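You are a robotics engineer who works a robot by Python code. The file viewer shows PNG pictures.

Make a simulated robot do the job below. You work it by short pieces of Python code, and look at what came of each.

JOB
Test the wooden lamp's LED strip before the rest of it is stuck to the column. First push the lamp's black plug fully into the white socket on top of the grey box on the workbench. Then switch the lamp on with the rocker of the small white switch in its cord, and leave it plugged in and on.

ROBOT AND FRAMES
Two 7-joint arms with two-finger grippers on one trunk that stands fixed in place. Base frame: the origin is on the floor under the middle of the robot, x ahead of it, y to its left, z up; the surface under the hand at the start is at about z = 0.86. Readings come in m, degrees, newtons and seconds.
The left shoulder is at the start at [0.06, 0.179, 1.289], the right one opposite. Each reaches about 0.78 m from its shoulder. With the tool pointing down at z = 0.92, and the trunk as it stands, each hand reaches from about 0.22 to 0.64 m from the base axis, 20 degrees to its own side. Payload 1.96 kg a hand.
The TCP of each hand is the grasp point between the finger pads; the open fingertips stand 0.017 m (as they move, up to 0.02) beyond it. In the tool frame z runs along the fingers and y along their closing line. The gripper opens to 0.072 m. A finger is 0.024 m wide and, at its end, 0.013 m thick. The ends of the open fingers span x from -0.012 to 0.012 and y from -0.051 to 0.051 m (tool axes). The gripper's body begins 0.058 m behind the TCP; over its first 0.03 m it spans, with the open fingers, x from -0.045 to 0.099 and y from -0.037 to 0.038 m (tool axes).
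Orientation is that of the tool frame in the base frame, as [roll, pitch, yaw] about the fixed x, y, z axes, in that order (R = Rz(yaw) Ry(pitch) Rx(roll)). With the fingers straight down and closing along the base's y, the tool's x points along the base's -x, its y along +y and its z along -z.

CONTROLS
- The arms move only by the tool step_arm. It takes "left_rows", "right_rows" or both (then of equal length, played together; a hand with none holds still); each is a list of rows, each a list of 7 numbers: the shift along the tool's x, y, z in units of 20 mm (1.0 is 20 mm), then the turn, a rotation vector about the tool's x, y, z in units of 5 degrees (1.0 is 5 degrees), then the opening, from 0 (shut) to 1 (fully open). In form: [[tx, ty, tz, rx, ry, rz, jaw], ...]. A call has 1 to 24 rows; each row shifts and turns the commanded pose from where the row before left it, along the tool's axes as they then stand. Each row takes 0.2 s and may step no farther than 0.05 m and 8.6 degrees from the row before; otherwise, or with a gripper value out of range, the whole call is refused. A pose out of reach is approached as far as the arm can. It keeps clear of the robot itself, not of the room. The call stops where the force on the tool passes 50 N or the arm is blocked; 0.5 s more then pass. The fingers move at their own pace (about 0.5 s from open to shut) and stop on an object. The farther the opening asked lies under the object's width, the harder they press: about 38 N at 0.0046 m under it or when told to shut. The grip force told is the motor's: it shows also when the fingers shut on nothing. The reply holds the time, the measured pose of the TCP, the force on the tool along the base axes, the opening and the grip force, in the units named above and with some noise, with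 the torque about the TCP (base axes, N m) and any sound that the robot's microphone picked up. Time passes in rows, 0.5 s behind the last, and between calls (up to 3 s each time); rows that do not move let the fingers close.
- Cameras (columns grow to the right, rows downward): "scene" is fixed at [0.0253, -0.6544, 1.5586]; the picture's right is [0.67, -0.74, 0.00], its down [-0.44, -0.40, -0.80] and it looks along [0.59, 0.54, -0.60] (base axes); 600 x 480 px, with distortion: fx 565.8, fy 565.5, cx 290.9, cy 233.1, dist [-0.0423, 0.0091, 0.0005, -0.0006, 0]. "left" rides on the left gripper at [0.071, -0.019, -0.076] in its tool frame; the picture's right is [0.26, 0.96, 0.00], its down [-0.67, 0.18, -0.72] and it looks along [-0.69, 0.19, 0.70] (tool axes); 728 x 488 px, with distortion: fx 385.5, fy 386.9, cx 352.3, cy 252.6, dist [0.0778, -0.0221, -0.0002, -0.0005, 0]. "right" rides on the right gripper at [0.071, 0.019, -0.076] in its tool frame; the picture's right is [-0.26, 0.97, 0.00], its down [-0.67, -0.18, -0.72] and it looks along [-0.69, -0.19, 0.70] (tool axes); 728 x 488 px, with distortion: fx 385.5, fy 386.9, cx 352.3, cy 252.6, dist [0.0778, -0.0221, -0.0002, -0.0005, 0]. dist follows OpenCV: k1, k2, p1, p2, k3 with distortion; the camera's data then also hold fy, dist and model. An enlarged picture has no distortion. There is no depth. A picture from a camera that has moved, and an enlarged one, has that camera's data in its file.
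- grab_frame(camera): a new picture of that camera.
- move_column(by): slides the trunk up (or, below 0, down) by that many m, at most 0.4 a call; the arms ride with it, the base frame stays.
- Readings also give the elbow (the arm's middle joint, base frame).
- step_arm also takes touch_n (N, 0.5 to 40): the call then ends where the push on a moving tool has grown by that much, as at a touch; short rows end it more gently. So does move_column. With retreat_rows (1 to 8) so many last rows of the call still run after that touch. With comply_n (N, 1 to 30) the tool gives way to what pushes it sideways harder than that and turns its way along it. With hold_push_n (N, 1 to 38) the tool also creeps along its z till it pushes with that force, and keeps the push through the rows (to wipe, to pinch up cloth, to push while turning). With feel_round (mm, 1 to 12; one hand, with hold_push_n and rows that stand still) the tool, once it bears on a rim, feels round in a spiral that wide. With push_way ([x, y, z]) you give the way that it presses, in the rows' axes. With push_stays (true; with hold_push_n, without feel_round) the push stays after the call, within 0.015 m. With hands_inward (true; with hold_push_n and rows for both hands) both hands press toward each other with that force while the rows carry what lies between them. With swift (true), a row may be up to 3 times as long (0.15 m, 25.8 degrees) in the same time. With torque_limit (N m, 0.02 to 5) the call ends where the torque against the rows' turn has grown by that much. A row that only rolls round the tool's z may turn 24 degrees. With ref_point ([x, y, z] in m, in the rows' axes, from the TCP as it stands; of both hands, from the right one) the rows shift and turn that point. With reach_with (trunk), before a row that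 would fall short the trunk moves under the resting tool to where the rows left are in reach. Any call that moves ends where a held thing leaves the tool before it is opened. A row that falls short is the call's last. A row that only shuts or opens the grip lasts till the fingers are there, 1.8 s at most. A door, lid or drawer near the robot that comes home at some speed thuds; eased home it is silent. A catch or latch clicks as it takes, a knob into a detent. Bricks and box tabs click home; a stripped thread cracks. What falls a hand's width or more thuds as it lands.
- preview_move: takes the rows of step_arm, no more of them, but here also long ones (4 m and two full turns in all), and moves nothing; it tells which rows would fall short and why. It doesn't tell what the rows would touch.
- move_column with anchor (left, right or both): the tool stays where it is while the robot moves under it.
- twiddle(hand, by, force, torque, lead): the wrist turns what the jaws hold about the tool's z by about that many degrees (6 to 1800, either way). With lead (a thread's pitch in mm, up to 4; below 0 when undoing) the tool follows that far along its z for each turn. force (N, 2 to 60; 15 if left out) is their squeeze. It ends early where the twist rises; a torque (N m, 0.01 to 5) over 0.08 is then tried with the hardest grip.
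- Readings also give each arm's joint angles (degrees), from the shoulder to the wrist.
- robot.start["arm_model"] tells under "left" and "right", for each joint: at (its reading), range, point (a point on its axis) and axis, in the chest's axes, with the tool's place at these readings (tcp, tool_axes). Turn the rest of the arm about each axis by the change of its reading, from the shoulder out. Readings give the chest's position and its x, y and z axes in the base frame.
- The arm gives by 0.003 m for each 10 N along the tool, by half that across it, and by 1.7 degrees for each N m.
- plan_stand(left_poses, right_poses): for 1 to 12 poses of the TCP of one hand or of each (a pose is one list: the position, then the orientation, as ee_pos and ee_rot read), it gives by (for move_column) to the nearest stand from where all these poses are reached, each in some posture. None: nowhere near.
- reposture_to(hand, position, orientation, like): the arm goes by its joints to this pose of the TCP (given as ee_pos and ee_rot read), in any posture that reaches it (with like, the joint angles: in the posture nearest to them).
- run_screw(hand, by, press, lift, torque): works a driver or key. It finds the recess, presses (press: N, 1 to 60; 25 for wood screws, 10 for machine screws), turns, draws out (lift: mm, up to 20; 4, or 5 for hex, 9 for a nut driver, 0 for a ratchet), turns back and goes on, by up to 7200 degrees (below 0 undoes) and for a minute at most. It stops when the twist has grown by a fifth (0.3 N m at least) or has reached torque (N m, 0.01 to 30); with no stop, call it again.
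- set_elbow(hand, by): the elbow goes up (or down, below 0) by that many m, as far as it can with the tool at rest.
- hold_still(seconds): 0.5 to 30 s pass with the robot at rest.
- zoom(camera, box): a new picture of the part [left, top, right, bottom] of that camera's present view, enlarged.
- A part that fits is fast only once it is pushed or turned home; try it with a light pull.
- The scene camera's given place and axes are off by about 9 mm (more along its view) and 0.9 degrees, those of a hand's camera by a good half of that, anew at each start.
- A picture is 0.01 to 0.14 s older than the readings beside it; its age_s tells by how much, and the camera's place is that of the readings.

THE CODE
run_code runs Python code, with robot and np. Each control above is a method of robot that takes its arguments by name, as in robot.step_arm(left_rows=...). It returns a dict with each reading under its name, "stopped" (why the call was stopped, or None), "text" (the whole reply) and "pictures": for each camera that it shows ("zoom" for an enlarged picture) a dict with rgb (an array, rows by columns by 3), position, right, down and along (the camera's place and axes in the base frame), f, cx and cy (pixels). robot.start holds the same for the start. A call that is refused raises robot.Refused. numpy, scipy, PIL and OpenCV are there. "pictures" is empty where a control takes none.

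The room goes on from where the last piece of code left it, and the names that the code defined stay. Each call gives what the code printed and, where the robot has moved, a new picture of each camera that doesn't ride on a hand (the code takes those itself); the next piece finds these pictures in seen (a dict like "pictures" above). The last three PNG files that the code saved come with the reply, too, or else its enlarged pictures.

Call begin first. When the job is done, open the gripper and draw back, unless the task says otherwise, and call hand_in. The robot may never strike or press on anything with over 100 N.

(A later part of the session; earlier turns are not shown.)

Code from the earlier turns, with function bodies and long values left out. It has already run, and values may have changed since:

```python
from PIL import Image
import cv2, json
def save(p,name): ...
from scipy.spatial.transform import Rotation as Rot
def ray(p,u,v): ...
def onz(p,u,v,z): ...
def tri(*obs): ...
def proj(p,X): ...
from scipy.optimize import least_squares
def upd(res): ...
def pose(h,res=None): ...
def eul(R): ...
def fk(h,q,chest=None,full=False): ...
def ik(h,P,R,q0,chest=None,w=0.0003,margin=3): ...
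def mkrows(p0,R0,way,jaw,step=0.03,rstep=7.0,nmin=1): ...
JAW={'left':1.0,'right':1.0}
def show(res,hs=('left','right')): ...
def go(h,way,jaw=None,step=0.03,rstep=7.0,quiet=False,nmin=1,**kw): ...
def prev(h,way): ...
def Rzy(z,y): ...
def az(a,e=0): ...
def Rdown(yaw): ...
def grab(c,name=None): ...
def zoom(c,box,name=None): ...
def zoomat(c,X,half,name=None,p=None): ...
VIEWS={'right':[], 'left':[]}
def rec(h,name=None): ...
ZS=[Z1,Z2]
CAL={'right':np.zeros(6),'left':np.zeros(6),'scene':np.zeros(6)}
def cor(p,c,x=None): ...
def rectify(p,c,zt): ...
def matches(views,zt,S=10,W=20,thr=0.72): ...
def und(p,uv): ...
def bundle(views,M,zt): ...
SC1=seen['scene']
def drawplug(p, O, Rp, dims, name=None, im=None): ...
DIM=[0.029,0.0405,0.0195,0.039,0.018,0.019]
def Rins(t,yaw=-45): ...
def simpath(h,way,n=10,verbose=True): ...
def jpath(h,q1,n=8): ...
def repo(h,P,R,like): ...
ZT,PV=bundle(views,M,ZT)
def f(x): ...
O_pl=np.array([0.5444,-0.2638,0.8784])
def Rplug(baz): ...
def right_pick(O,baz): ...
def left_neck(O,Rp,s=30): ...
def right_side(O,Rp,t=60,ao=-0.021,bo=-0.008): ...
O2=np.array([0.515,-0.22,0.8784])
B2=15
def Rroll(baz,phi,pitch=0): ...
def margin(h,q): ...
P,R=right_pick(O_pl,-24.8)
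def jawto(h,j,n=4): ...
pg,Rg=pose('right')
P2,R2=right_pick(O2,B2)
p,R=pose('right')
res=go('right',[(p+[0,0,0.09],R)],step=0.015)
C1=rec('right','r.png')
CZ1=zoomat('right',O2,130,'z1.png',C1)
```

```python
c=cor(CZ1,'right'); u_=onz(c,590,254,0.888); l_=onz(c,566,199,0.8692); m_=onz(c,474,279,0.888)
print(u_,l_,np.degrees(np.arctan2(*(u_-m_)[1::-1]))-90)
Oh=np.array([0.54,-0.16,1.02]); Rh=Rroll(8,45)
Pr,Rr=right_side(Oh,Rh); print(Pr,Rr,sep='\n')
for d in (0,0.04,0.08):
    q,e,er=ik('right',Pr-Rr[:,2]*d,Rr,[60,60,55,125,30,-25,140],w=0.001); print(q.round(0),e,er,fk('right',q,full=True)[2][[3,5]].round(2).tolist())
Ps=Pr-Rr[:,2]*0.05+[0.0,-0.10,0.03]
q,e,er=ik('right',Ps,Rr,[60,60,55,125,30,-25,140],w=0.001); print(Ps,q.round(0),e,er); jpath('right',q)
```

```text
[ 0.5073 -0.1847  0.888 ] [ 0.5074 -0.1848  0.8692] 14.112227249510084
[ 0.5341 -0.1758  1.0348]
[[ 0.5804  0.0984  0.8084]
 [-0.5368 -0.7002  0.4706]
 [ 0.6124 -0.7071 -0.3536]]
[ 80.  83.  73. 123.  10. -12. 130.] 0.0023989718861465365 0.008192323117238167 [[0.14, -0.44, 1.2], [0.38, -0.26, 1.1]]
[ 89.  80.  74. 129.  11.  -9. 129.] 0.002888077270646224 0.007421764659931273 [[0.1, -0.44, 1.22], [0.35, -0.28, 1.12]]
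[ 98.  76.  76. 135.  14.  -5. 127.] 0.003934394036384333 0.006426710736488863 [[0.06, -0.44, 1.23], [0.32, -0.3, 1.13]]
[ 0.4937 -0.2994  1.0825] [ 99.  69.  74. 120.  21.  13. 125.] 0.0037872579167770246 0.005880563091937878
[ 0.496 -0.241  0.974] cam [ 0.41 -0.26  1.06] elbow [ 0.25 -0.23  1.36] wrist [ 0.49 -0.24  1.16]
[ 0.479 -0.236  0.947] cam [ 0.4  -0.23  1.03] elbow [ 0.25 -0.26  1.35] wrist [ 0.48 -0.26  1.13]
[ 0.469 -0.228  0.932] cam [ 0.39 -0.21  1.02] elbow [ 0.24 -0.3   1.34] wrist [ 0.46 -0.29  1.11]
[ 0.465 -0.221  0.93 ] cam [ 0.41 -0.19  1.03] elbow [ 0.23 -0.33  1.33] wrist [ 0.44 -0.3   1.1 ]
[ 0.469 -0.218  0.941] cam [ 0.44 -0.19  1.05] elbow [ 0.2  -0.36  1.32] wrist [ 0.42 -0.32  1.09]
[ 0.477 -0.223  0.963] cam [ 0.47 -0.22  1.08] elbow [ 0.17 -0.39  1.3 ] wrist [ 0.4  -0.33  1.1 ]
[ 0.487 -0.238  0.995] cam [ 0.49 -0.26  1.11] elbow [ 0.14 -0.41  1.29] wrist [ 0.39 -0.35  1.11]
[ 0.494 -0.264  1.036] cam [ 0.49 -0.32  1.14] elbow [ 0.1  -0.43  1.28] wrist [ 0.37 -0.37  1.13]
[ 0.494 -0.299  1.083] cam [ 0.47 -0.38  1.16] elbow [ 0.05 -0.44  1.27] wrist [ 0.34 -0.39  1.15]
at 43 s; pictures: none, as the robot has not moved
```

```python
O2=(u_+l_)/2-0.037*az(104.5); B2=14.5; O2[2]=0.8784; print(O2)
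res=go('right',[([0.45,-0.28,1.05],Rzy(az(15,-70),az(105)))],jaw=1.0)
Ps=np.array([0.50,-0.31,1.09]); Rs_=Rot.from_euler('z',-25,degrees=True).as_matrix()@Rr
q,e,er=ik('right',Ps,Rs_,[70,60,60,120,20,-25,140],w=0.003); print(q,e,er); jpath('right',q)
repo('right',Ps,Rs_,q)
```

```text
[ 0.5166 -0.2206  0.8784]
right pos [0.4509, -0.2797, 1.0504] rot [179.8, 20.0, -165.0] F [0.0, 0.7, 0.0] T [-0.02, -0.01, -0.02] open 0.0715 grip 0.1 q [43.6, 17.2, 25.8, 120.5, 8.7, 27.6, -42.0]
["right joints allow a turn about the tool's z of: [260.0, -190.0]"]
[ 99.685   70.0933  79.1998 131.7808  11.9718 -21.8902 143.9887] 0.028656947658604274 0.036183934377883135
[ 0.45  -0.28   1.051] cam [ 0.34 -0.31  1.1 ] elbow [ 0.15 -0.24  1.43] wrist [ 0.39 -0.3   1.23]
[ 0.45  -0.274  1.019] cam [ 0.34 -0.27  1.07] elbow [ 0.16 -0.27  1.41] wrist [ 0.38 -0.3   1.19]
[ 0.451 -0.266  0.996] cam [ 0.35 -0.23  1.06] elbow [ 0.16 -0.3   1.4 ] wrist [ 0.38 -0.3   1.16]
[ 0.456 -0.257  0.985] cam [ 0.38 -0.2   1.06] elbow [ 0.16 -0.33  1.38] wrist [ 0.37 -0.3   1.14]
[ 0.464 -0.251  0.985] cam [ 0.42 -0.2   1.08] elbow [ 0.15 -0.36  1.36] wrist [ 0.36 -0.3   1.13]
[ 0.475 -0.251  0.996] cam [ 0.45 -0.22  1.11] elbow [ 0.13 -0.39  1.34] wrist [ 0.35 -0.31  1.13]
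[ 0.487 -0.259  1.019] cam [ 0.47 -0.26  1.14] elbow [ 0.11 -0.41  1.31] wrist [ 0.34 -0.31  1.13]
[ 0.497 -0.279  1.051] cam [ 0.47 -0.32  1.16] elbow [ 0.08 -0.43  1.29] wrist [ 0.34 -0.32  1.14]
[ 0.5  -0.31  1.09] cam [ 0.45 -0.38  1.17] elbow [ 0.05 -0.44  1.26] wrist [ 0.32 -0.33  1.16]
right pos [0.5, -0.3098, 1.0896] rot [-116.8, -37.5, -67.7] F [-0.1, -0.7, 0.4] T [0.01, -0.01, -0.03] open 0.0715 grip 0.2 q [99.8, 69.5, 79.3, 132.0, 12.0, -21.6, 144.6]
at 47 s; pictures: scene
```

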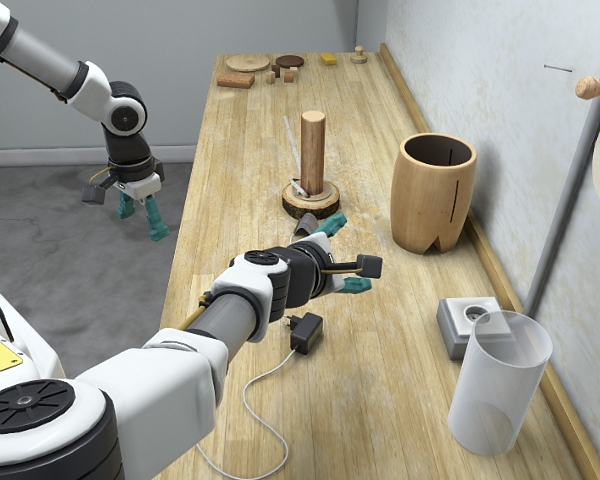

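```python
SWP=np.array([0.535,-0.07,0.875]); LZ=[]
for i,(P,R) in enumerate([([0.49,-0.05,1.02],Rdown(0)),([0.50,-0.08,0.99],Rdown(50)),([0.53,-0.04,0.99],Rdown(-70))]):
    res=go('left',[(P,R)])
    p=rec('left',f'l{i}.png'); LZ.append(zoomat('left',SWP,110,f'lz{i}.png',p))
for i in range(3): save(LZ[i],f'lz{i}.png')
```

```text
left pos [0.4887, -0.0497, 1.0225] rot [-179.6, 0.2, 179.9] F [0.5, 0.0, -0.4] T [0.0, 0.02, 0.03] open 0.0719 grip 0.0 q [-26.1, 41.1, 2.5, 83.3, -1.7, 55.1, 28.9]
["left joints allow a turn about the tool's z of: [200.0, -150.0]"]
left pos [0.4984, -0.0766, 0.9902] rot [-179.6, 0.1, -129.7] F [0.3, -0.3, -0.8] T [0.01, 0.0, 0.03] open 0.0719 grip 0.0 q [-30.4, 49.1, -0.1, 75.6, 0.1, 54.7, 80.5]
["left joints allow a turn about the tool's z of: [250.0, -90.0]"]
left pos [0.4998, -0.0774, 0.9916] rot [-179.6, 0.0, -133.5] F [-0.1, -0.9, 0.5] T [0.01, 0.01, 0.0] open 0.0719 grip 0.1 q [-28.3, 49.3, 2.9, 75.1, -2.7, 55.1, 78.2]
['left hand out of reach, approached as far as the arm can: row 1 (row 1: joint 6 at its end (1 is at the shoulder); short by 0.002 m and 3.0 degrees)', "left joints allow a turn about the tool's z of: [250.0, -100.0]"]
at 54 s; pictures: scene, lz0.png, lz1.png, lz2.png
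```

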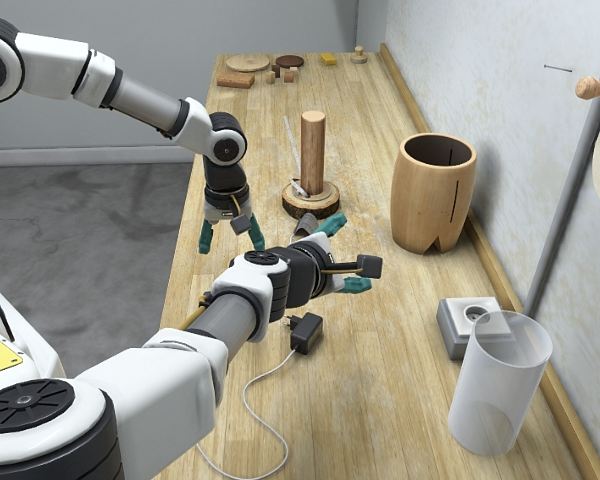

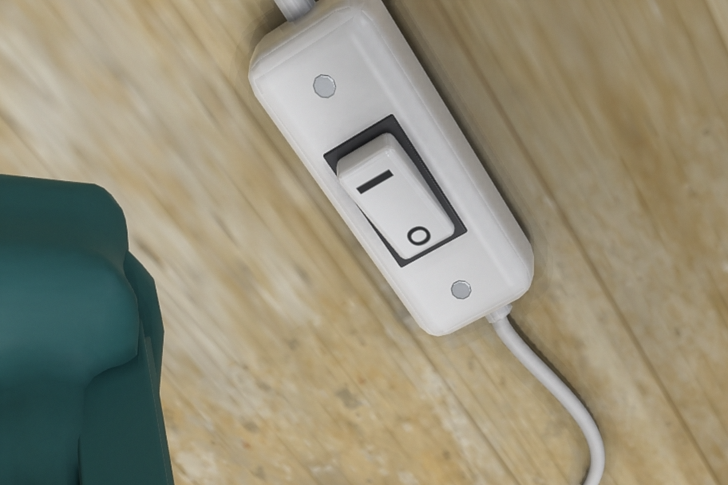

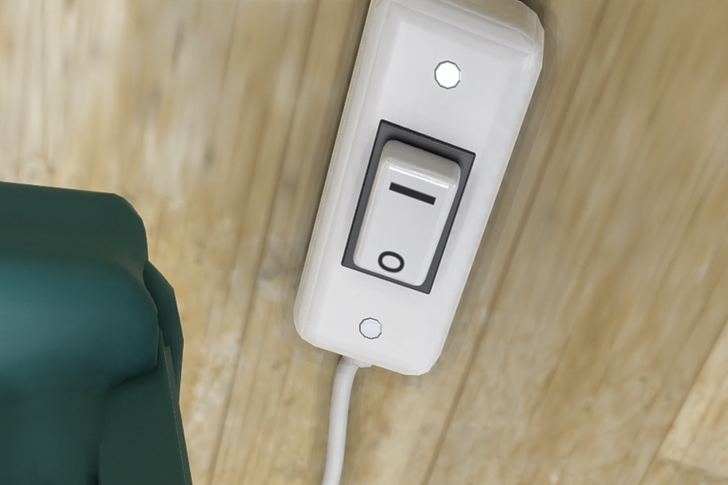

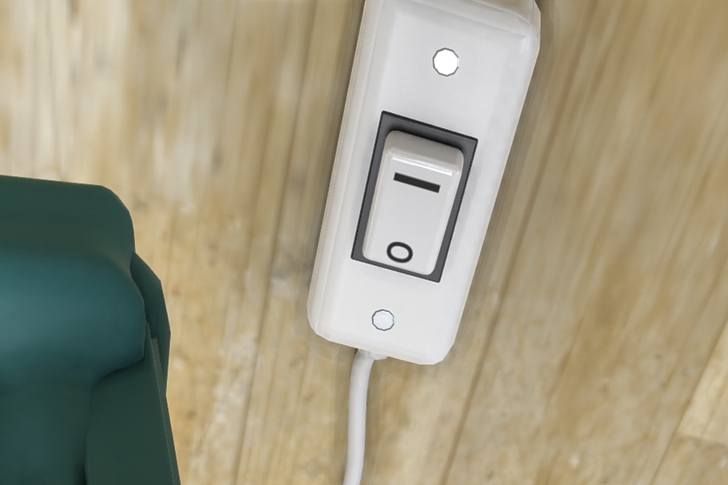

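```python
def left_neck(O,Rp,s=30):
    a,b,c=Rp.T; up=-c; s=np.radians(s)
    z=-up*np.cos(s)-a*np.sin(s); return O+a*0.0225+up*0.0127, Rzy(z,b)
PL,RL=left_neck(O2,Rplug(B2))
res=go('left',[([0.48,-0.07,0.98],Rdown(40)),([0.49,-0.08,0.98],Rdown(-40))])
rec('left')
res=go('left',[(PL-RL[:,2]*0.11,RL)])
rec('left')
res=go('left',[(PL-RL[:,2]*0.05,RL)],jaw=0.6)
D1=rec('left','l.png'); DZ1=zoomat('left',O2,130,'z1.png',D1)
views=[(p,'right') for p in VIEWS['right'][:10]]+[(SC1,'scene')]+[(p,'left') for p in VIEWS['left']]
for it in range(2):
    M,Rs=matches(views,ZT,S=12 if it==0 else 6); ZT,PV=bundle(views,M,ZT)
print(PV[10:]*1000)
drawplug(cor(DZ1,'left'),O2,Rplug(B2),DIM,'ov.png')
```

```text
left pos [0.4916, -0.08, 0.9805] rot [179.8, 0.1, 139.7] F [0.2, -0.4, -0.1] T [0.02, -0.01, 0.0] open 0.0719 grip 0.0 q [-18.0, 51.3, 19.9, 77.0, -19.2, 54.8, 1.7]
["left joints allow a turn about the tool's z of: [170.0, -190.0]"]
left pos [0.497, -0.145, 0.9861] rot [179.9, 30.1, 104.5] F [-0.4, 0.3, -0.4] T [-0.01, 0.06, -0.01] open 0.0719 grip 0.0 q [-0.3, 55.2, 41.6, 86.9, -19.8, 27.5, -38.1]
["left joints allow a turn about the tool's z of: [160.0, -260.0]"]
left pos [0.5036, -0.1758, 0.9346] rot [-179.8, 30.0, 104.7] F [0.8, 0.8, -0.5] T [0.01, 0.01, 0.0] open 0.0429 grip 0.0 q [-7.7, 65.1, 37.6, 77.1, -21.5, 25.8, -37.3]
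["left joints allow a turn about the tool's z of: [160.0, -260.0]"]
n 1791 median err mm 1.3482118596421535 -> 0.13042426927529097
right [ 0.503  -2.2918 -7.4026] [-0.0884 -0.0315 -0.3946]
left [-4.3218  5.0235 -0.2859] [-0.5881  0.2114 -0.0408]
scene [ 2.856   0.5512 -6.9228] [ 0.0975 -0.709  -0.4089]
zt 0.8595987180716488
n 2415 median err mm 1.6484785943371825 -> 0.13118357280333007
right [ 0.4371 -2.2835 -7.5382] [-0.0988 -0.0349 -0.4165]
left [-4.2884  5.4904 -0.4064] [-0.5077  0.2194 -0.0783]
scene [ 2.9103  0.348  -7.3397] [ 0.0873 -0.7186 -0.4257]
zt 0.8595803069921015
[[ 0.0129  0.0015 -0.0326  0.061  -0.5017 -0.2972]
 [-0.333   0.1158 -0.1352 -0.7104  1.015  -1.5442]
 [-0.3031 -0.3904  0.2929  1.9817 -0.4663  0.1005]
 [-0.5505  0.6204 -0.3508 -0.3721 -2.297  -1.0996]
 [-0.3343  0.41   -0.4135  0.0105 -0.1141 -1.0253]
 [ 0.6487  0.6368  0.2872 -2.286   1.4195  0.995 ]
 [ 0.7963 -1.2958  0.3123 -0.0409  1.0553  2.356 ]]
at 61 s; pictures: scene, l.png, z1.png, ov.png
```

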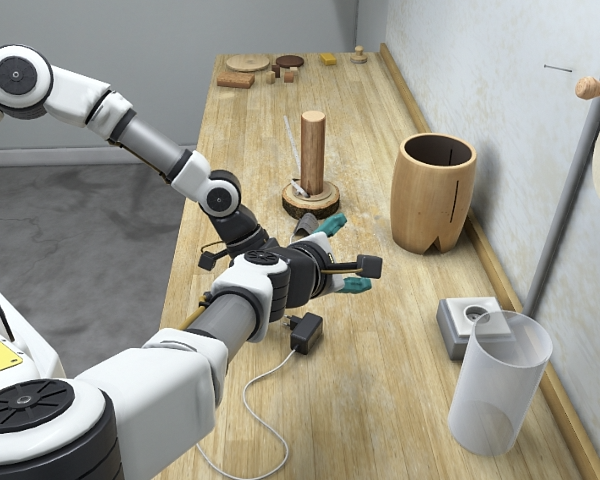

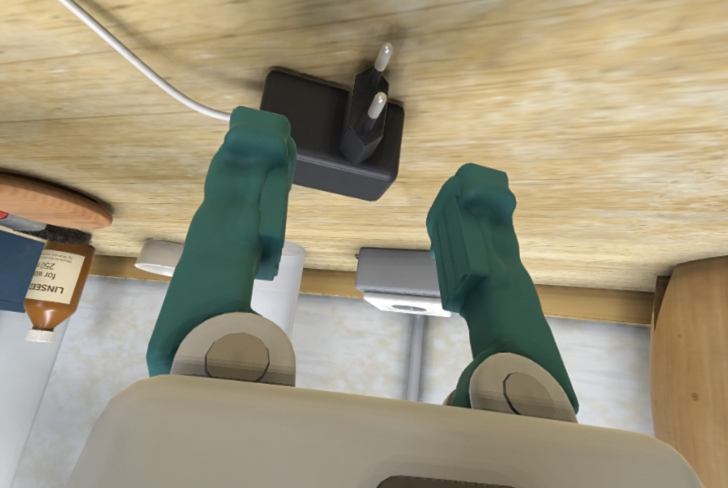

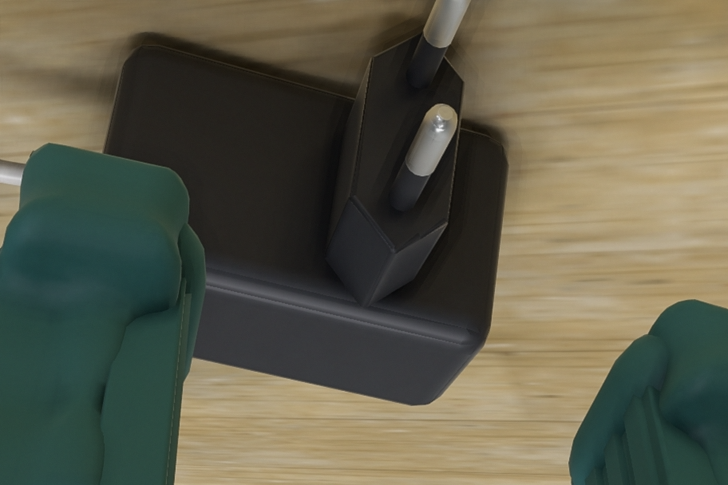

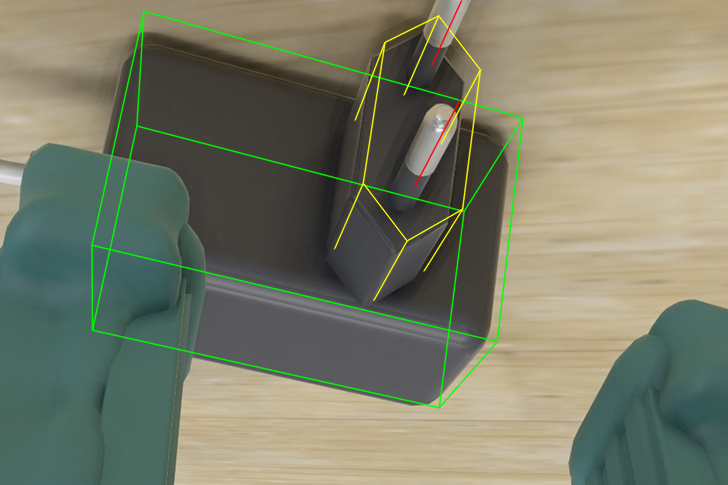

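```python
c=cor(CZ1,'right'); d=cor(DZ1,'left')
u_,e=tri((c,590,254),(d,441,117)); print(u_,e)
n_,e=tri((c,476,305),(d,395,254)); print(n_,e)
O2=u_-0.037*az(104.5); O2[2]=ZT+0.0197; print(O2)
PL,RL=left_neck(O2,Rplug(B2)); print(PL)
res=go('left',[(PL,RL)],jaw=0.5,step=0.008,touch_n=5)
D2=grab('left','l.png'); DZ2=zoomat('left',O2+az(104.5)*0.015,170,'z1.png',D2)
```

```text
[ 0.5056 -0.1855  0.8907] [0.0, 0.0]
[ 0.5108 -0.2039  0.898 ] [0.3, 0.3]
[ 0.5149 -0.2214  0.8793]
[ 0.5093 -0.1996  0.892 ]
left pos [0.5098, -0.1984, 0.8919] rot [-179.9, 30.0, 104.7] F [-0.9, 0.2, -0.1] T [0.03, -0.03, 0.01] open 0.0359 grip 0.1 q [-13.2, 74.2, 35.9, 66.5, -22.3, 26.0, -38.0]
["left joints allow a turn about the tool's z of: [150.0, -260.0]"]
at 64 s; pictures: scene, l.png, z1.png
```

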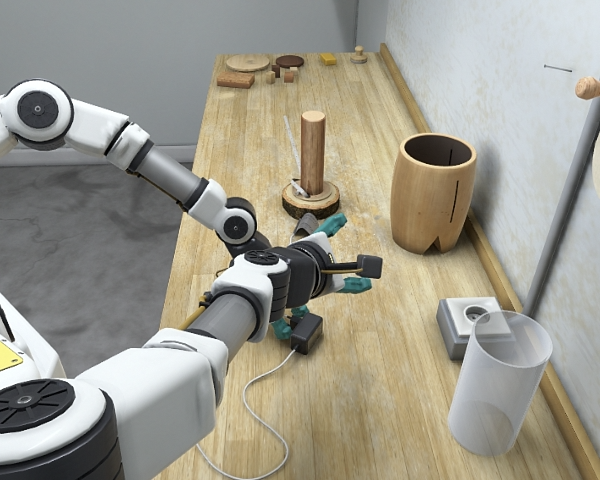

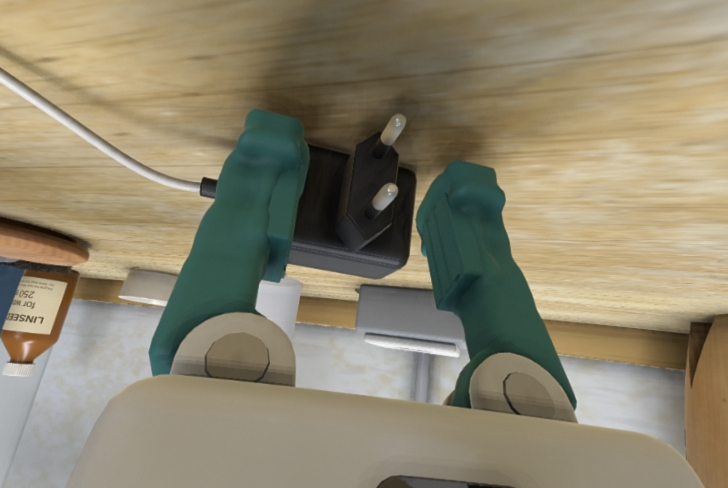

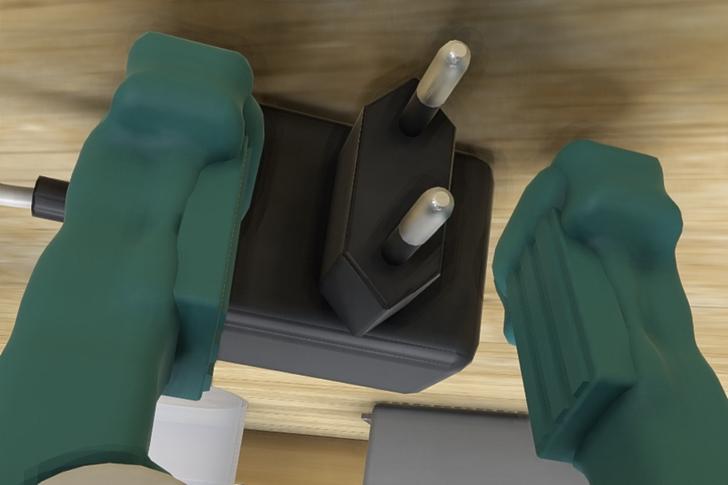

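```python
jawto('left',0.33,2); jawto('left',0.05,4)
D3=grab('left','l.png'); DZ3=zoomat('left',O2+az(104.5)*0.015,170,'z1.png',D3)
```

```text
left pos [0.51, -0.1987, 0.8919] rot [179.7, 29.7, 104.4] F [-0.2, 0.6, 0.4] T [0.0, 0.02, -0.03] open 0.0238 grip 0.0 q [-13.6, 74.0, 35.4, 66.4, -22.4, 25.9, -37.6]
["left joints allow a turn about the tool's z of: [150.0, -260.0]"]
left pos [0.5103, -0.1998, 0.8918] rot [179.8, 29.6, 104.5] F [0.4, 0.8, -0.9] T [0.0, 0.03, 0.01] open 0.0137 grip 31.9 q [-13.7, 74.1, 35.4, 66.1, -22.4, 26.1, -37.6]
["left joints allow a turn about the tool's z of: [150.0, -260.0]"]
at 66 s; pictures: scene, l.png, z1.png
```

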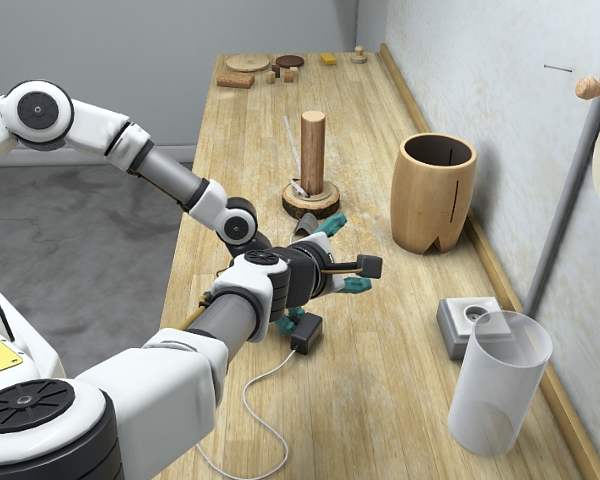

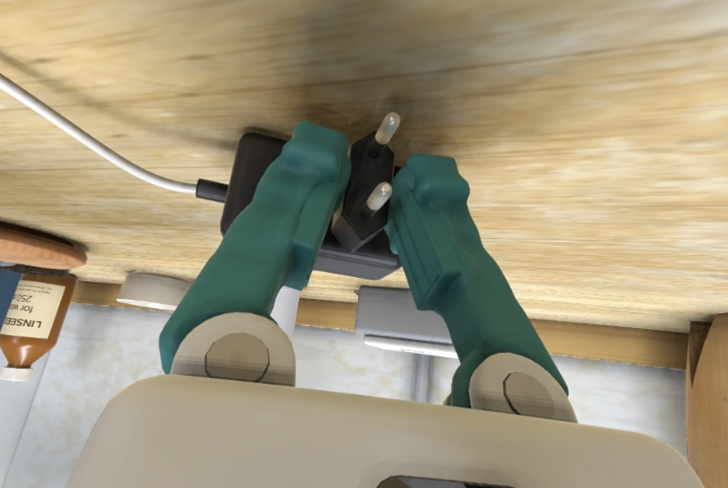

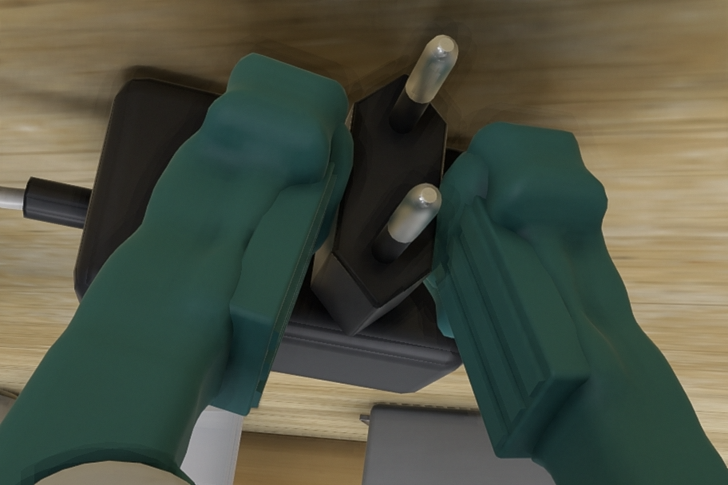

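```python
pl,Rl=pose('left')
O_inL=Rl.T@(O2-pl); R_inL=Rl.T@Rplug(B2); print(O_inL)
res=go('left',[(pl+[0,0,0.012],Rl)],step=0.004)
upd(robot.hold_still(seconds=1.5))
D4=grab('left','l.png'); DZ4=zoomat('left',O2+az(104.5)*0.015+[0,0,0.012],170,'z1.png',D4)
```

```text
[-0.013  -0.001   0.0218]
left pos [0.511, -0.2001, 0.9042] rot [179.8, 29.6, 104.4] F [0.0, 0.8, 0.4] T [0.03, -0.02, 0.0] open 0.0137 grip 31.8 q [-13.4, 72.1, 35.6, 67.3, -22.1, 26.8, -37.1]
["left joints allow a turn about the tool's z of: [150.0, -250.0]"]
at 69 s; pictures: scene, l.png, z1.png
```

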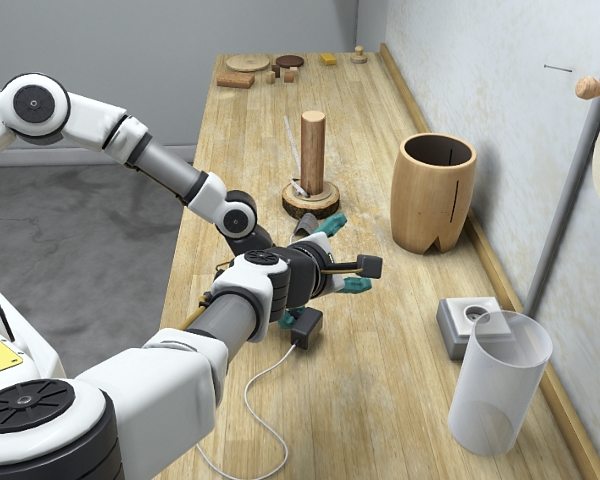

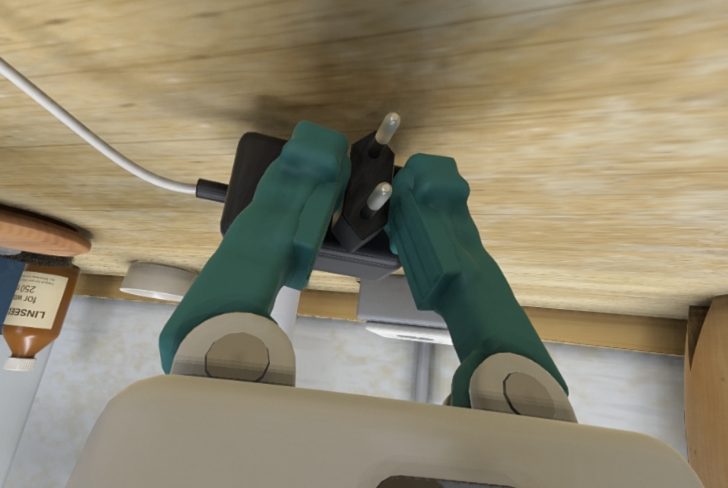

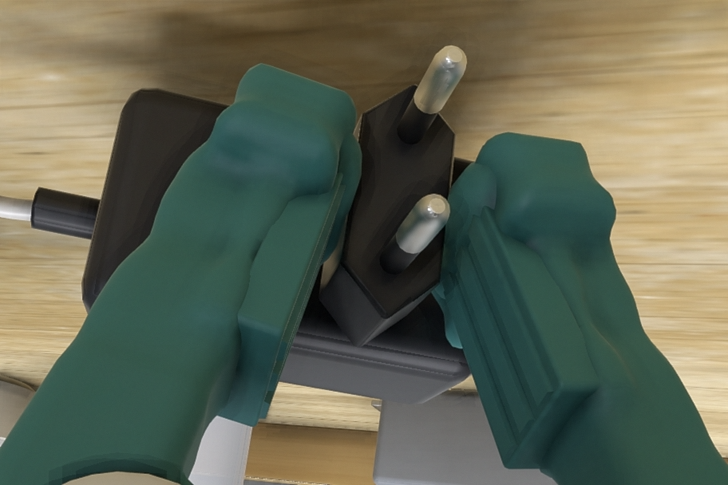

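```python
def left_for(O,Rp):
    R=Rp@R_inL.T; return O-R@O_inL,R
Oh=np.array([0.545,-0.165,1.0]); Rh=Rroll(8,45)
WL=[left_for(np.array([0.525,-0.19,0.96]),Rroll(12,10)),left_for(Oh,Rh)]
simpath('left',WL); prev('left',WL)
```

```text
[-10.  71.  38.  70. -22.  26. -39.] 0.0 0.0 elbow [0.32 0.11 1.24] wrist [ 0.49 -0.1   1.08]
[ -7.  70.  40.  73. -21.  25. -42.] 0.0 0.0 elbow [0.32 0.12 1.25] wrist [ 0.49 -0.09  1.09]
[ -4.  69.  43.  75. -21.  25. -44.] 0.0 0.0 elbow [0.32 0.14 1.25] wrist [ 0.49 -0.07  1.1 ]
[ -0.  68.  46.  77. -21.  24. -46.] 0.0 0.0 elbow [0.32 0.15 1.26] wrist [ 0.49 -0.06  1.1 ]
[  3.  67.  48.  79. -20.  24. -49.] 0.0 0.0 elbow [0.32 0.17 1.26] wrist [ 0.5  -0.05  1.11]
[ 10.  72.  55.  81. -20.  21. -56.] 0.0 0.0 elbow [0.32 0.2  1.24] wrist [ 0.5  -0.03  1.1 ]
[ 16.  79.  62.  82. -21.  21. -63.] 0.0 0.0 elbow [0.33 0.22 1.22] wrist [ 0.5  -0.01  1.09]
[ 21.  86.  68.  82. -21.  21. -71.] 0.0 0.0 elbow [0.32 0.24 1.18] wrist [0.51 0.01 1.08]
[ 25.  95.  74.  81. -21.  24. -79.] 0.0 0.0 elbow [0.32 0.26 1.15] wrist [0.51 0.03 1.06]
[ 27. 103.  80.  79. -21.  27. -86.] 0.0 0.0 elbow [0.31 0.27 1.11] wrist [0.52 0.04 1.04]
5 every row is in reach
at 69 s; pictures: scene
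```

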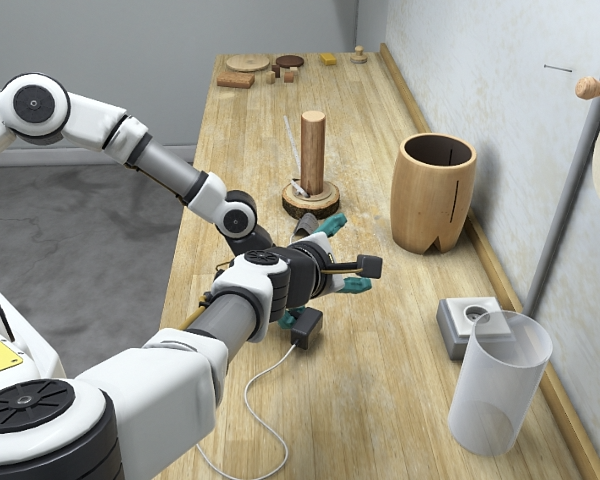

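```python
res=go('left',WL,step=0.01,rstep=3)
def plugL():
    p,R=pose('left'); return p+R@O_inL,R@R_inL
D5=grab('left','l.png'); E1=grab('right','r.png')
On,Rn=plugL(); print(On)
drawplug(cor(E1,'right'),On,Rn,DIM,'ov.png')
```

```text
left pos [0.5402, -0.1386, 0.9928] rot [179.8, 74.9, 98.1] F [-0.5, -0.4, -0.3] T [0.03, -0.03, 0.02] open 0.0137 grip 31.5 q [27.4, 102.6, 79.9, 79.4, -20.6, 26.8, -86.9]
["left joints allow a turn about the tool's z of: [100.0, -310.0]"]
[ 0.5427 -0.1629  0.9996]
at 73 s; pictures: scene, l.png, r.png, ov.png
```

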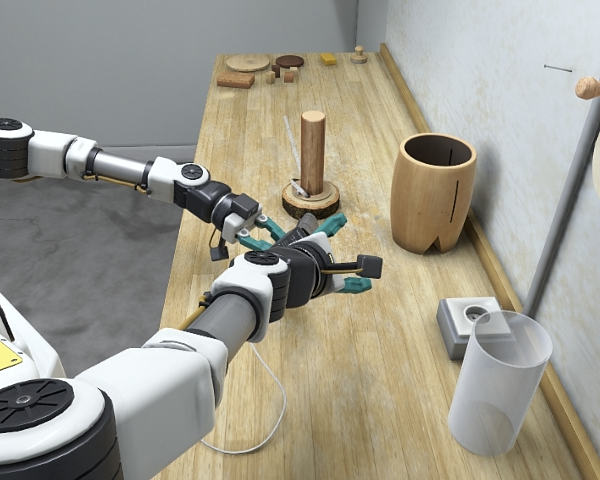

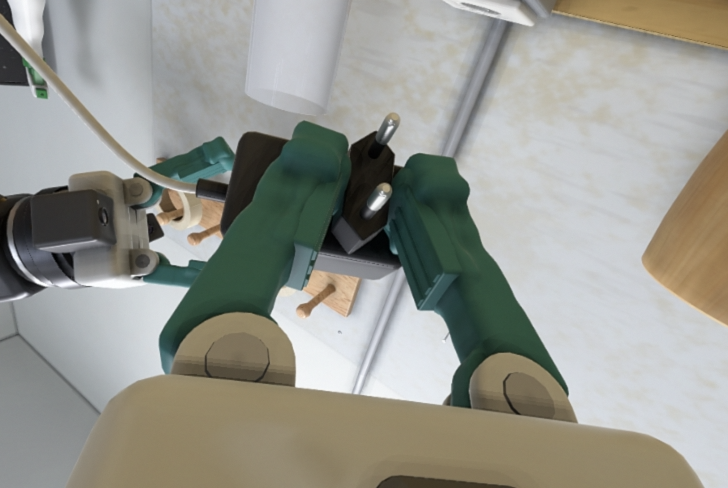

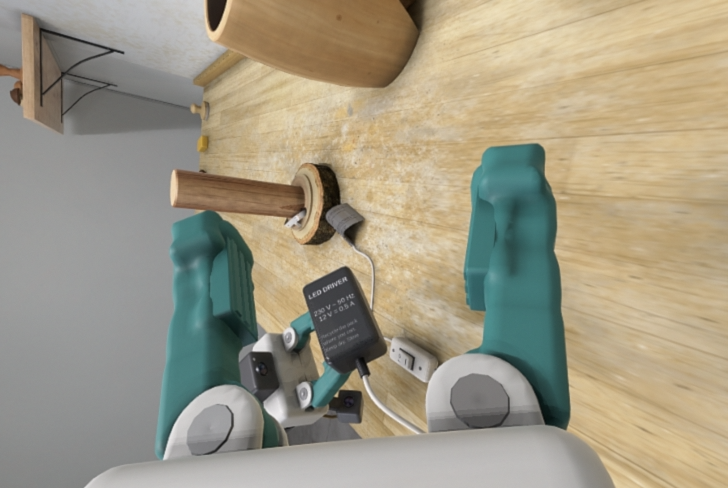

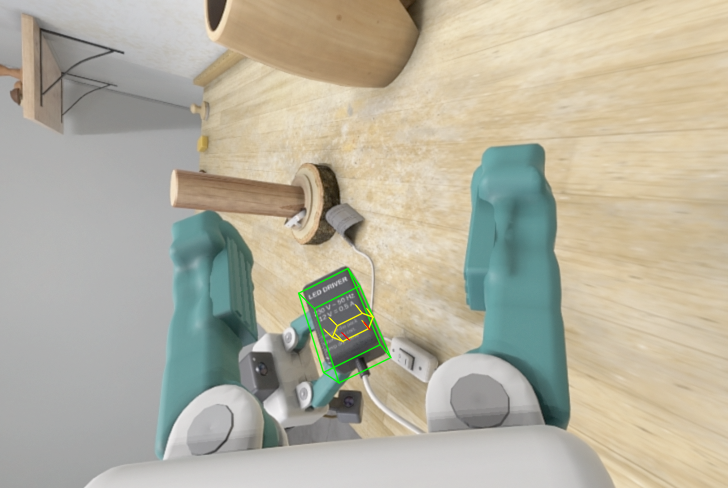

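```python
Pr,Rr=right_side(On,Rn,60,-0.0215,-0.012)
WR=[(Pr-Rr[:,2]*0.07+Rr[:,0]*0.04,Rr),(Pr-Rr[:,2]*0.06,Rr)]
simpath('right',WR,n=4); prev('right',WR)
res=go('right',WR,step=0.015,rstep=4)
E2=grab('right','r.png'); D6=grab('left','l.png')
On,Rn=plugL()
EZ2=zoomat('right',On-Rn[:,0]*0.02-Rn[:,1]*0.01,150,None,E2)
drawplug(cor(EZ2,'right'),On,Rn,DIM,'ov.png')
```

```text
[ 97.  73.  77. 130.   8. -11. 141.] 0.0 0.0 elbow [ 0.06 -0.44  1.25] wrist [ 0.33 -0.33  1.14]
[ 93.  75.  75. 127.   4.  -1. 138.] 0.0 0.0 elbow [ 0.08 -0.44  1.24] wrist [ 0.35 -0.32  1.13]
[ 93.  78.  73. 129.   3.  -4. 137.] 0.0 0.0 elbow [ 0.08 -0.45  1.23] wrist [ 0.34 -0.31  1.12]
[ 93.  80.  72. 131.   1.  -7. 135.] 0.0 0.0 elbow [ 0.08 -0.45  1.21] wrist [ 0.33 -0.3   1.1 ]
3 every row is in reach
right pos [0.485, -0.2087, 1.0362] rot [-116.8, -37.9, -42.7] F [-0.5, 0.1, -0.1] T [0.01, -0.02, -0.01] open 0.0715 grip 0.0 q [93.1, 80.2, 72.0, 131.7, 3.4, -7.4, 133.5]
["right joints allow a turn about the tool's z of: [130.0, -360.0]"]
at 76 s; pictures: scene, r.png, l.png, ov.png
```

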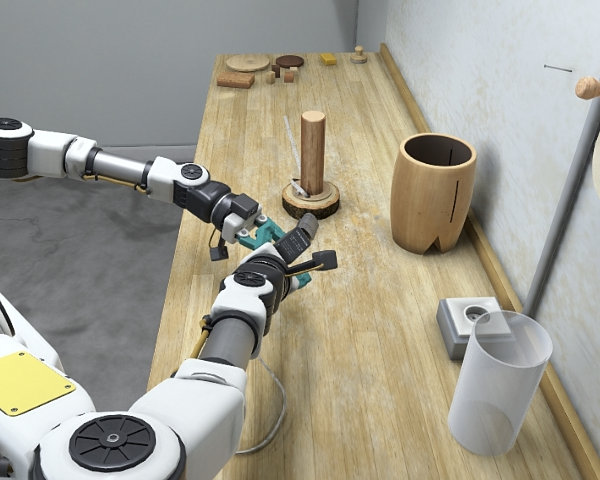

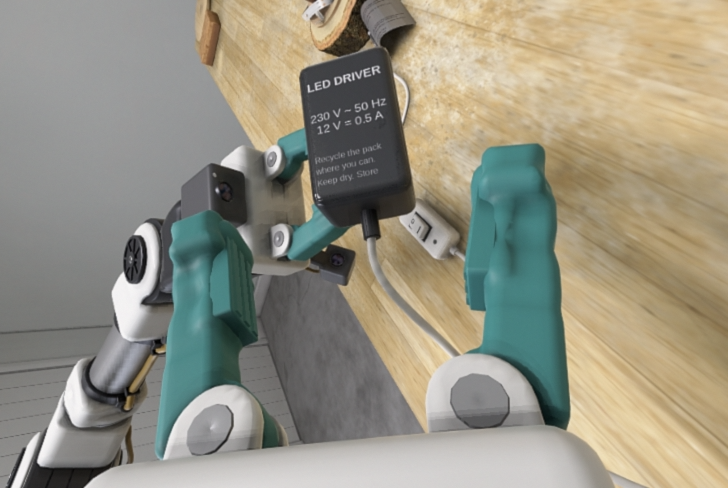

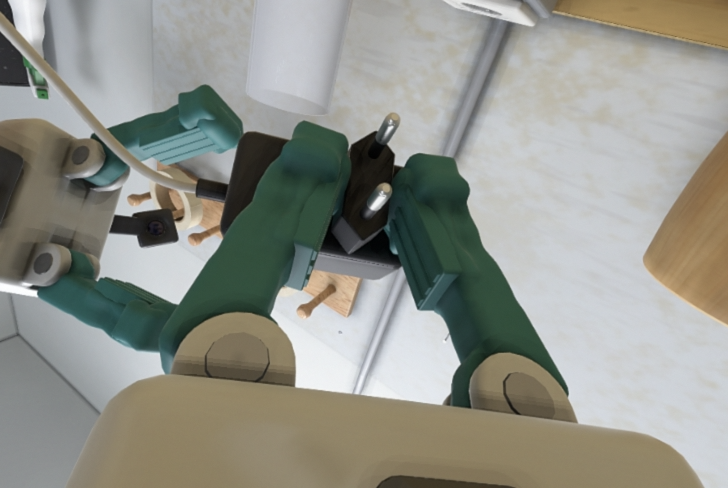

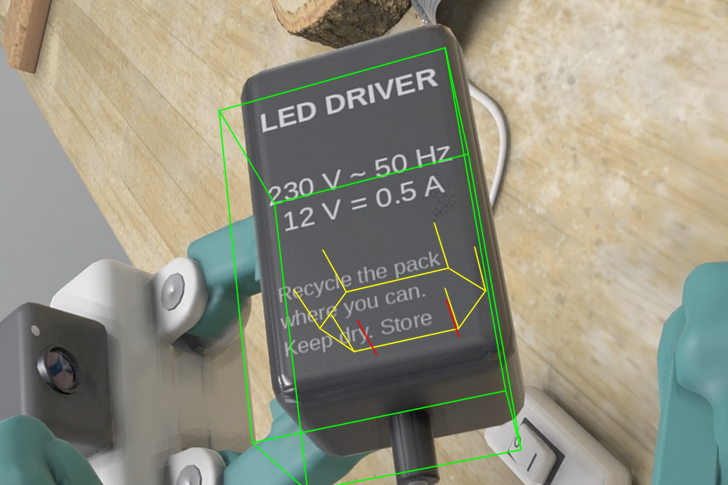

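```python
def rays(p,uv):
    uv=np.array(uv,float)
    n=und(p,uv) if 'dist' in p else (uv-[p['cx'],p['cy']])/p['f']
    d=n[:,:1]*p['right']+n[:,1:]*p['down']+p['along']; return np.array(p['position']),d/np.linalg.norm(d,axis=1)[:,None]
MD=np.array([0.029,0.0405,0.0195,0.039,0.003])
def sdf(X,md):
    T,Lc,Lt,Wd,r=md; a,b,c=X[...,0],X[...,1],X[...,2]
    q=np.stack([abs(a+T/2)-T/2+r,abs(b-(Lt-Lc)/2)-(Lt+Lc)/2+r,abs(c)-Wd/2+r],-1)
    body=np.linalg.norm(np.maximum(q,0),axis=-1)+np.minimum(q.max(-1),0)-r
    neck=np.maximum(np.maximum(abs(b)-0.00685,(abs(b)+abs(c)-0.0176)*0.7071),abs(a-0.008)-0.010)
    stub=np.maximum(np.hypot(a+T/2,c)-0.0032,abs(b+Lc+0.004)-0.0065)
    return np.minimum(np.minimum(body,neck),stub)
def outline(p,thr=None,every=6):
    im=p['rgb'].astype(float); g=im.max(2)
    teal=((im[...,1]-im[...,0])>14)&((im[...,2]-im[...,0])>6)
    neutral=(im[...,0]-im[...,2])<(14+0.05*g)
    m=((g<(thr or 105))&~teal&neutral).astype(np.uint8)
    m=cv2.morphologyEx(m,cv2.MORPH_OPEN,np.ones((3,3)))
    cs,_=cv2.findContours(m,cv2.RETR_EXTERNAL,cv2.CHAIN_APPROX_NONE)
    pts=np.vstack([c[:,0] for c in cs if cv2.contourArea(c)>800])
    near=cv2.dilate(teal.astype(np.uint8),np.ones((11,11)))
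    H,W=g.shape; ok=(near[pts[:,1],pts[:,0]]==0)&(pts[:,0]>2)&(pts[:,1]>2)&(pts[:,0]<W-3)&(pts[:,1]<H-3)
    return pts[ok][::every].astype(float)
def raydist(o,d,O,Rp,md):
    t0=d@(O-0.01*Rp[:,0]-0.01*Rp[:,1]-o); ts=np.linspace(-0.05,0.05,81)
    def ev(T): return sdf(((o+T[...,None]*d[:,None,:])-O)@Rp,md)
    T=t0[:,None]+ts; s=ev(T); k=s.argmin(1); T=T[np.arange(len(k)),k][:,None]+np.linspace(-0.00125,0.00125,15)
    return ev(T).min(1)
def fitplug(obs,O,Rp,pts=(),fitdim=False,sc=0.0004,prior=(0.01,0.2)):
    rs=[rays(p,uv) for p,uv in obs]; pr=[(ray(p,u,v),np.array(X)) for p,u,v,X in pts]
    def unp(x): return O+x[:3],Rp@Rot.from_rotvec(x[3:6]).as_matrix(),(MD+x[6:11] if fitdim else MD)
    def f(x,s):
        O_,R_,md=unp(x); e=np.concatenate([raydist(o,d,O_,R_,md) for o,d in rs]+[np.zeros(0)])/s
        e=e/np.sqrt(1+e*e)
        ep=[np.cross(O_+R_@X-o,d)/0.0002 for (o,d),X in pr]
        return np.concatenate([e,*ep,x[:3]/prior[0],x[3:6]/prior[1],x[6:]/0.003])
    x=np.zeros(11 if fitdim else 6)
    for s in (0.003,0.001,sc):
        x=least_squares(f,x,args=(s,),x_scale=np.r_[[.001]*3,[.03]*3,[.001]*(len(x)-6)],diff_step=None,max_nfev=30).x
    O_,R_,md=unp(x); e=np.concatenate([raydist(o,d,O_,R_,md) for o,d in rs]+[np.zeros(1)])
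    print('shift(plug axes) mm',(Rp.T@x[:3])*1000,'rot',np.degrees(x[3:6]),'inl',(abs(e)<0.0006).mean().round(2),'md',md,'pt err',[round(np.linalg.norm(np.cross(O_+R_@X-o,d))*1000,1) for (o,d),X in pr])
    return O_,R_,md
def ovl(p,O,Rp,uv=None):
    im=drawplug(p,O,Rp,[MD[0],MD[1],MD[2],MD[3],0.018,0.019])
    if uv is not None:
        o,d=rays(p,uv); e=raydist(o,d,O,Rp,MD)
        for (u,v),x in zip(uv,e): cv2.circle(im,(int(u),int(v)),2,(0,200,255) if abs(x)<0.0006 else (255,0,255),-1)
    return im
def mosaic(ims,name):
    H=max(i.shape[0] for i in ims); W=max(i.shape[1] for i in ims)
    ims=[np.pad(i,((0,H-i.shape[0]),(0,W-i.shape[1]),(0,0))) for i in ims]
    if len(ims)%2: ims.append(np.zeros_like(ims[0]))
    Image.fromarray(np.vstack([np.hstack(ims[i:i+2]) for i in range(0,len(ims),2)])).save(name)
ZC=[cor(z,'right',CAL['right']+PV[k+1]) for k,z in enumerate(ZS)]
obs=[(z,outline(z)) for z in ZC]
UT,LT=[0.037,0,-0.0095],[0.037,0,0.0095]
pts=[(ZC[0],571,356,UT),(ZC[1],559,350,UT),(ZC[2],419,423,UT),(ZC[3],568,199,UT),(ZC[0],552,312,LT),(ZC[1],544,300,LT),(ZC[2],414,376,LT),(ZC[3],556,160,LT)]
Oq,Rq,MD=fitplug(obs,O_pl+[0,0,0.001],Rplug(-24.8),pts,True)
mosaic([ovl(z,Oq,Rq,uv) for z,uv in obs[1:]],'ov.png')
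```

```text
shift(plug axes) mm [ 0.103  -0.9053  0.306 ] rot [-0.0101  0.4351 -0.1653] inl 0.61 md [0.0299 0.0404 0.02   0.0388 0.0041] pt err [np.float64(0.4), np.float64(0.3), np.float64(0.2), np.float64(0.4), np.float64(0.2), np.float64(0.2), np.float64(0.2), np.float64(0.7)]
at 76 s; pictures: ov.png
```

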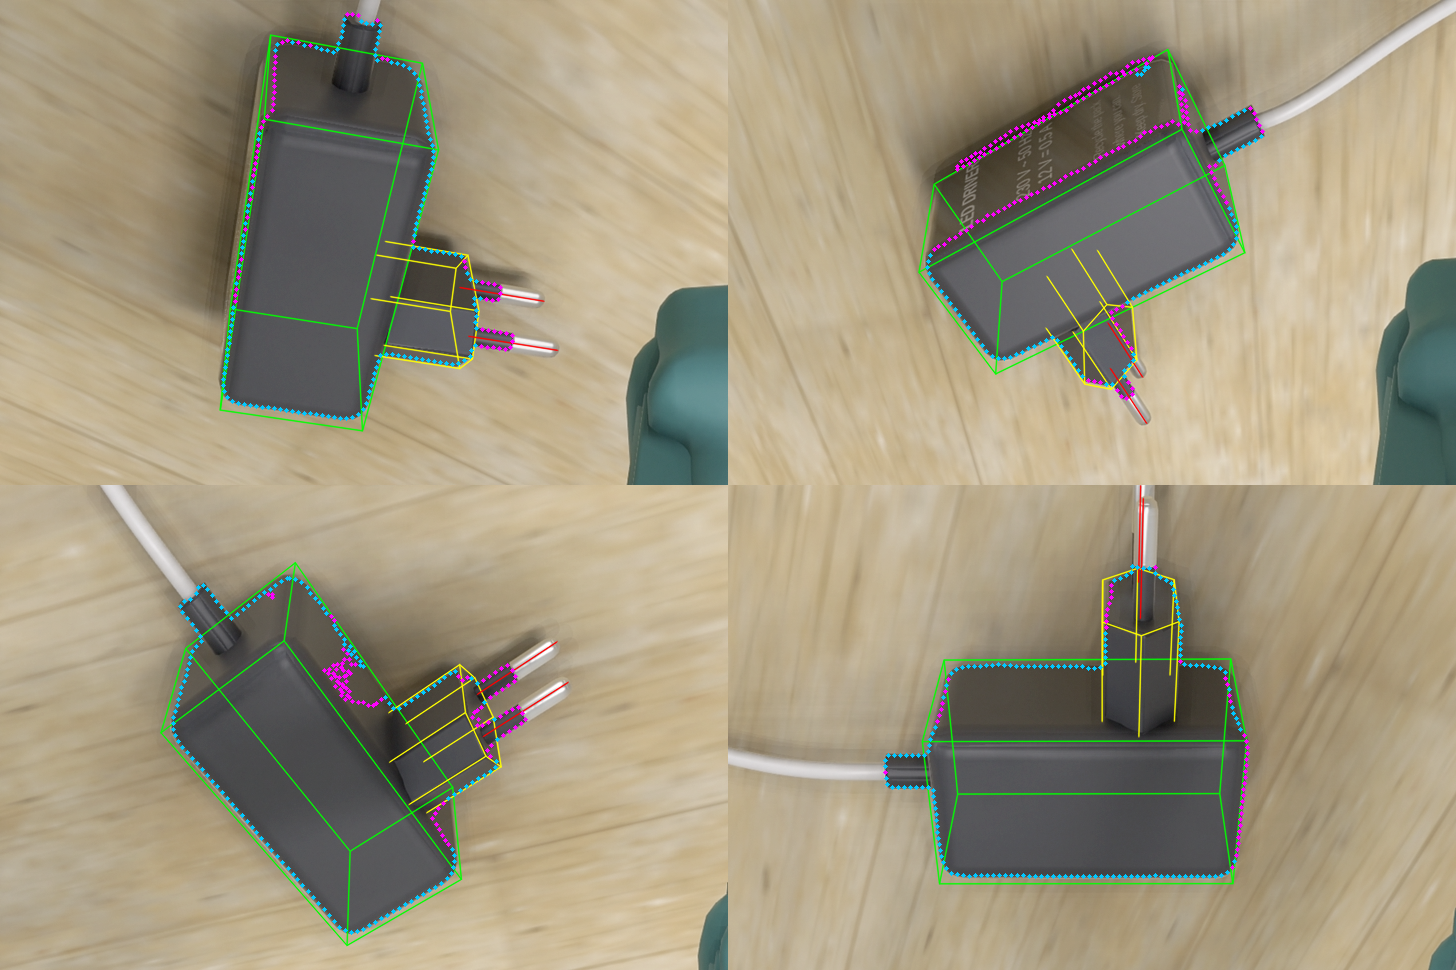

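```python
upd(robot.hold_still(seconds=0.5))
On,Rn=plugL()
EZ=cor(zoom('right',[240,30,480,250]),'right'); DZ=cor(zoom('left',[180,100,450,290]),'left')
mosaic([ovl(EZ,On,Rn,outline(EZ,125)),ovl(DZ,On,Rn,outline(DZ,70))],'ov0.png')
print('right only'); Oa,Ra,_=fitplug([(EZ,outline(EZ,125))],On,Rn,prior=(0.005,0.05))
mosaic([ovl(EZ,Oa,Ra,outline(EZ,125)),ovl(DZ,Oa,Ra)],'ov.png')
```

```text
right only
shift(plug axes) mm [-3.4614  4.0901  0.7678] rot [-0.7225  0.7845  4.6599] inl 0.29 md [0.0299 0.0404 0.02   0.0388 0.0041] pt err []
at 76 s; pictures: scene, ov0.png, ov.png
```

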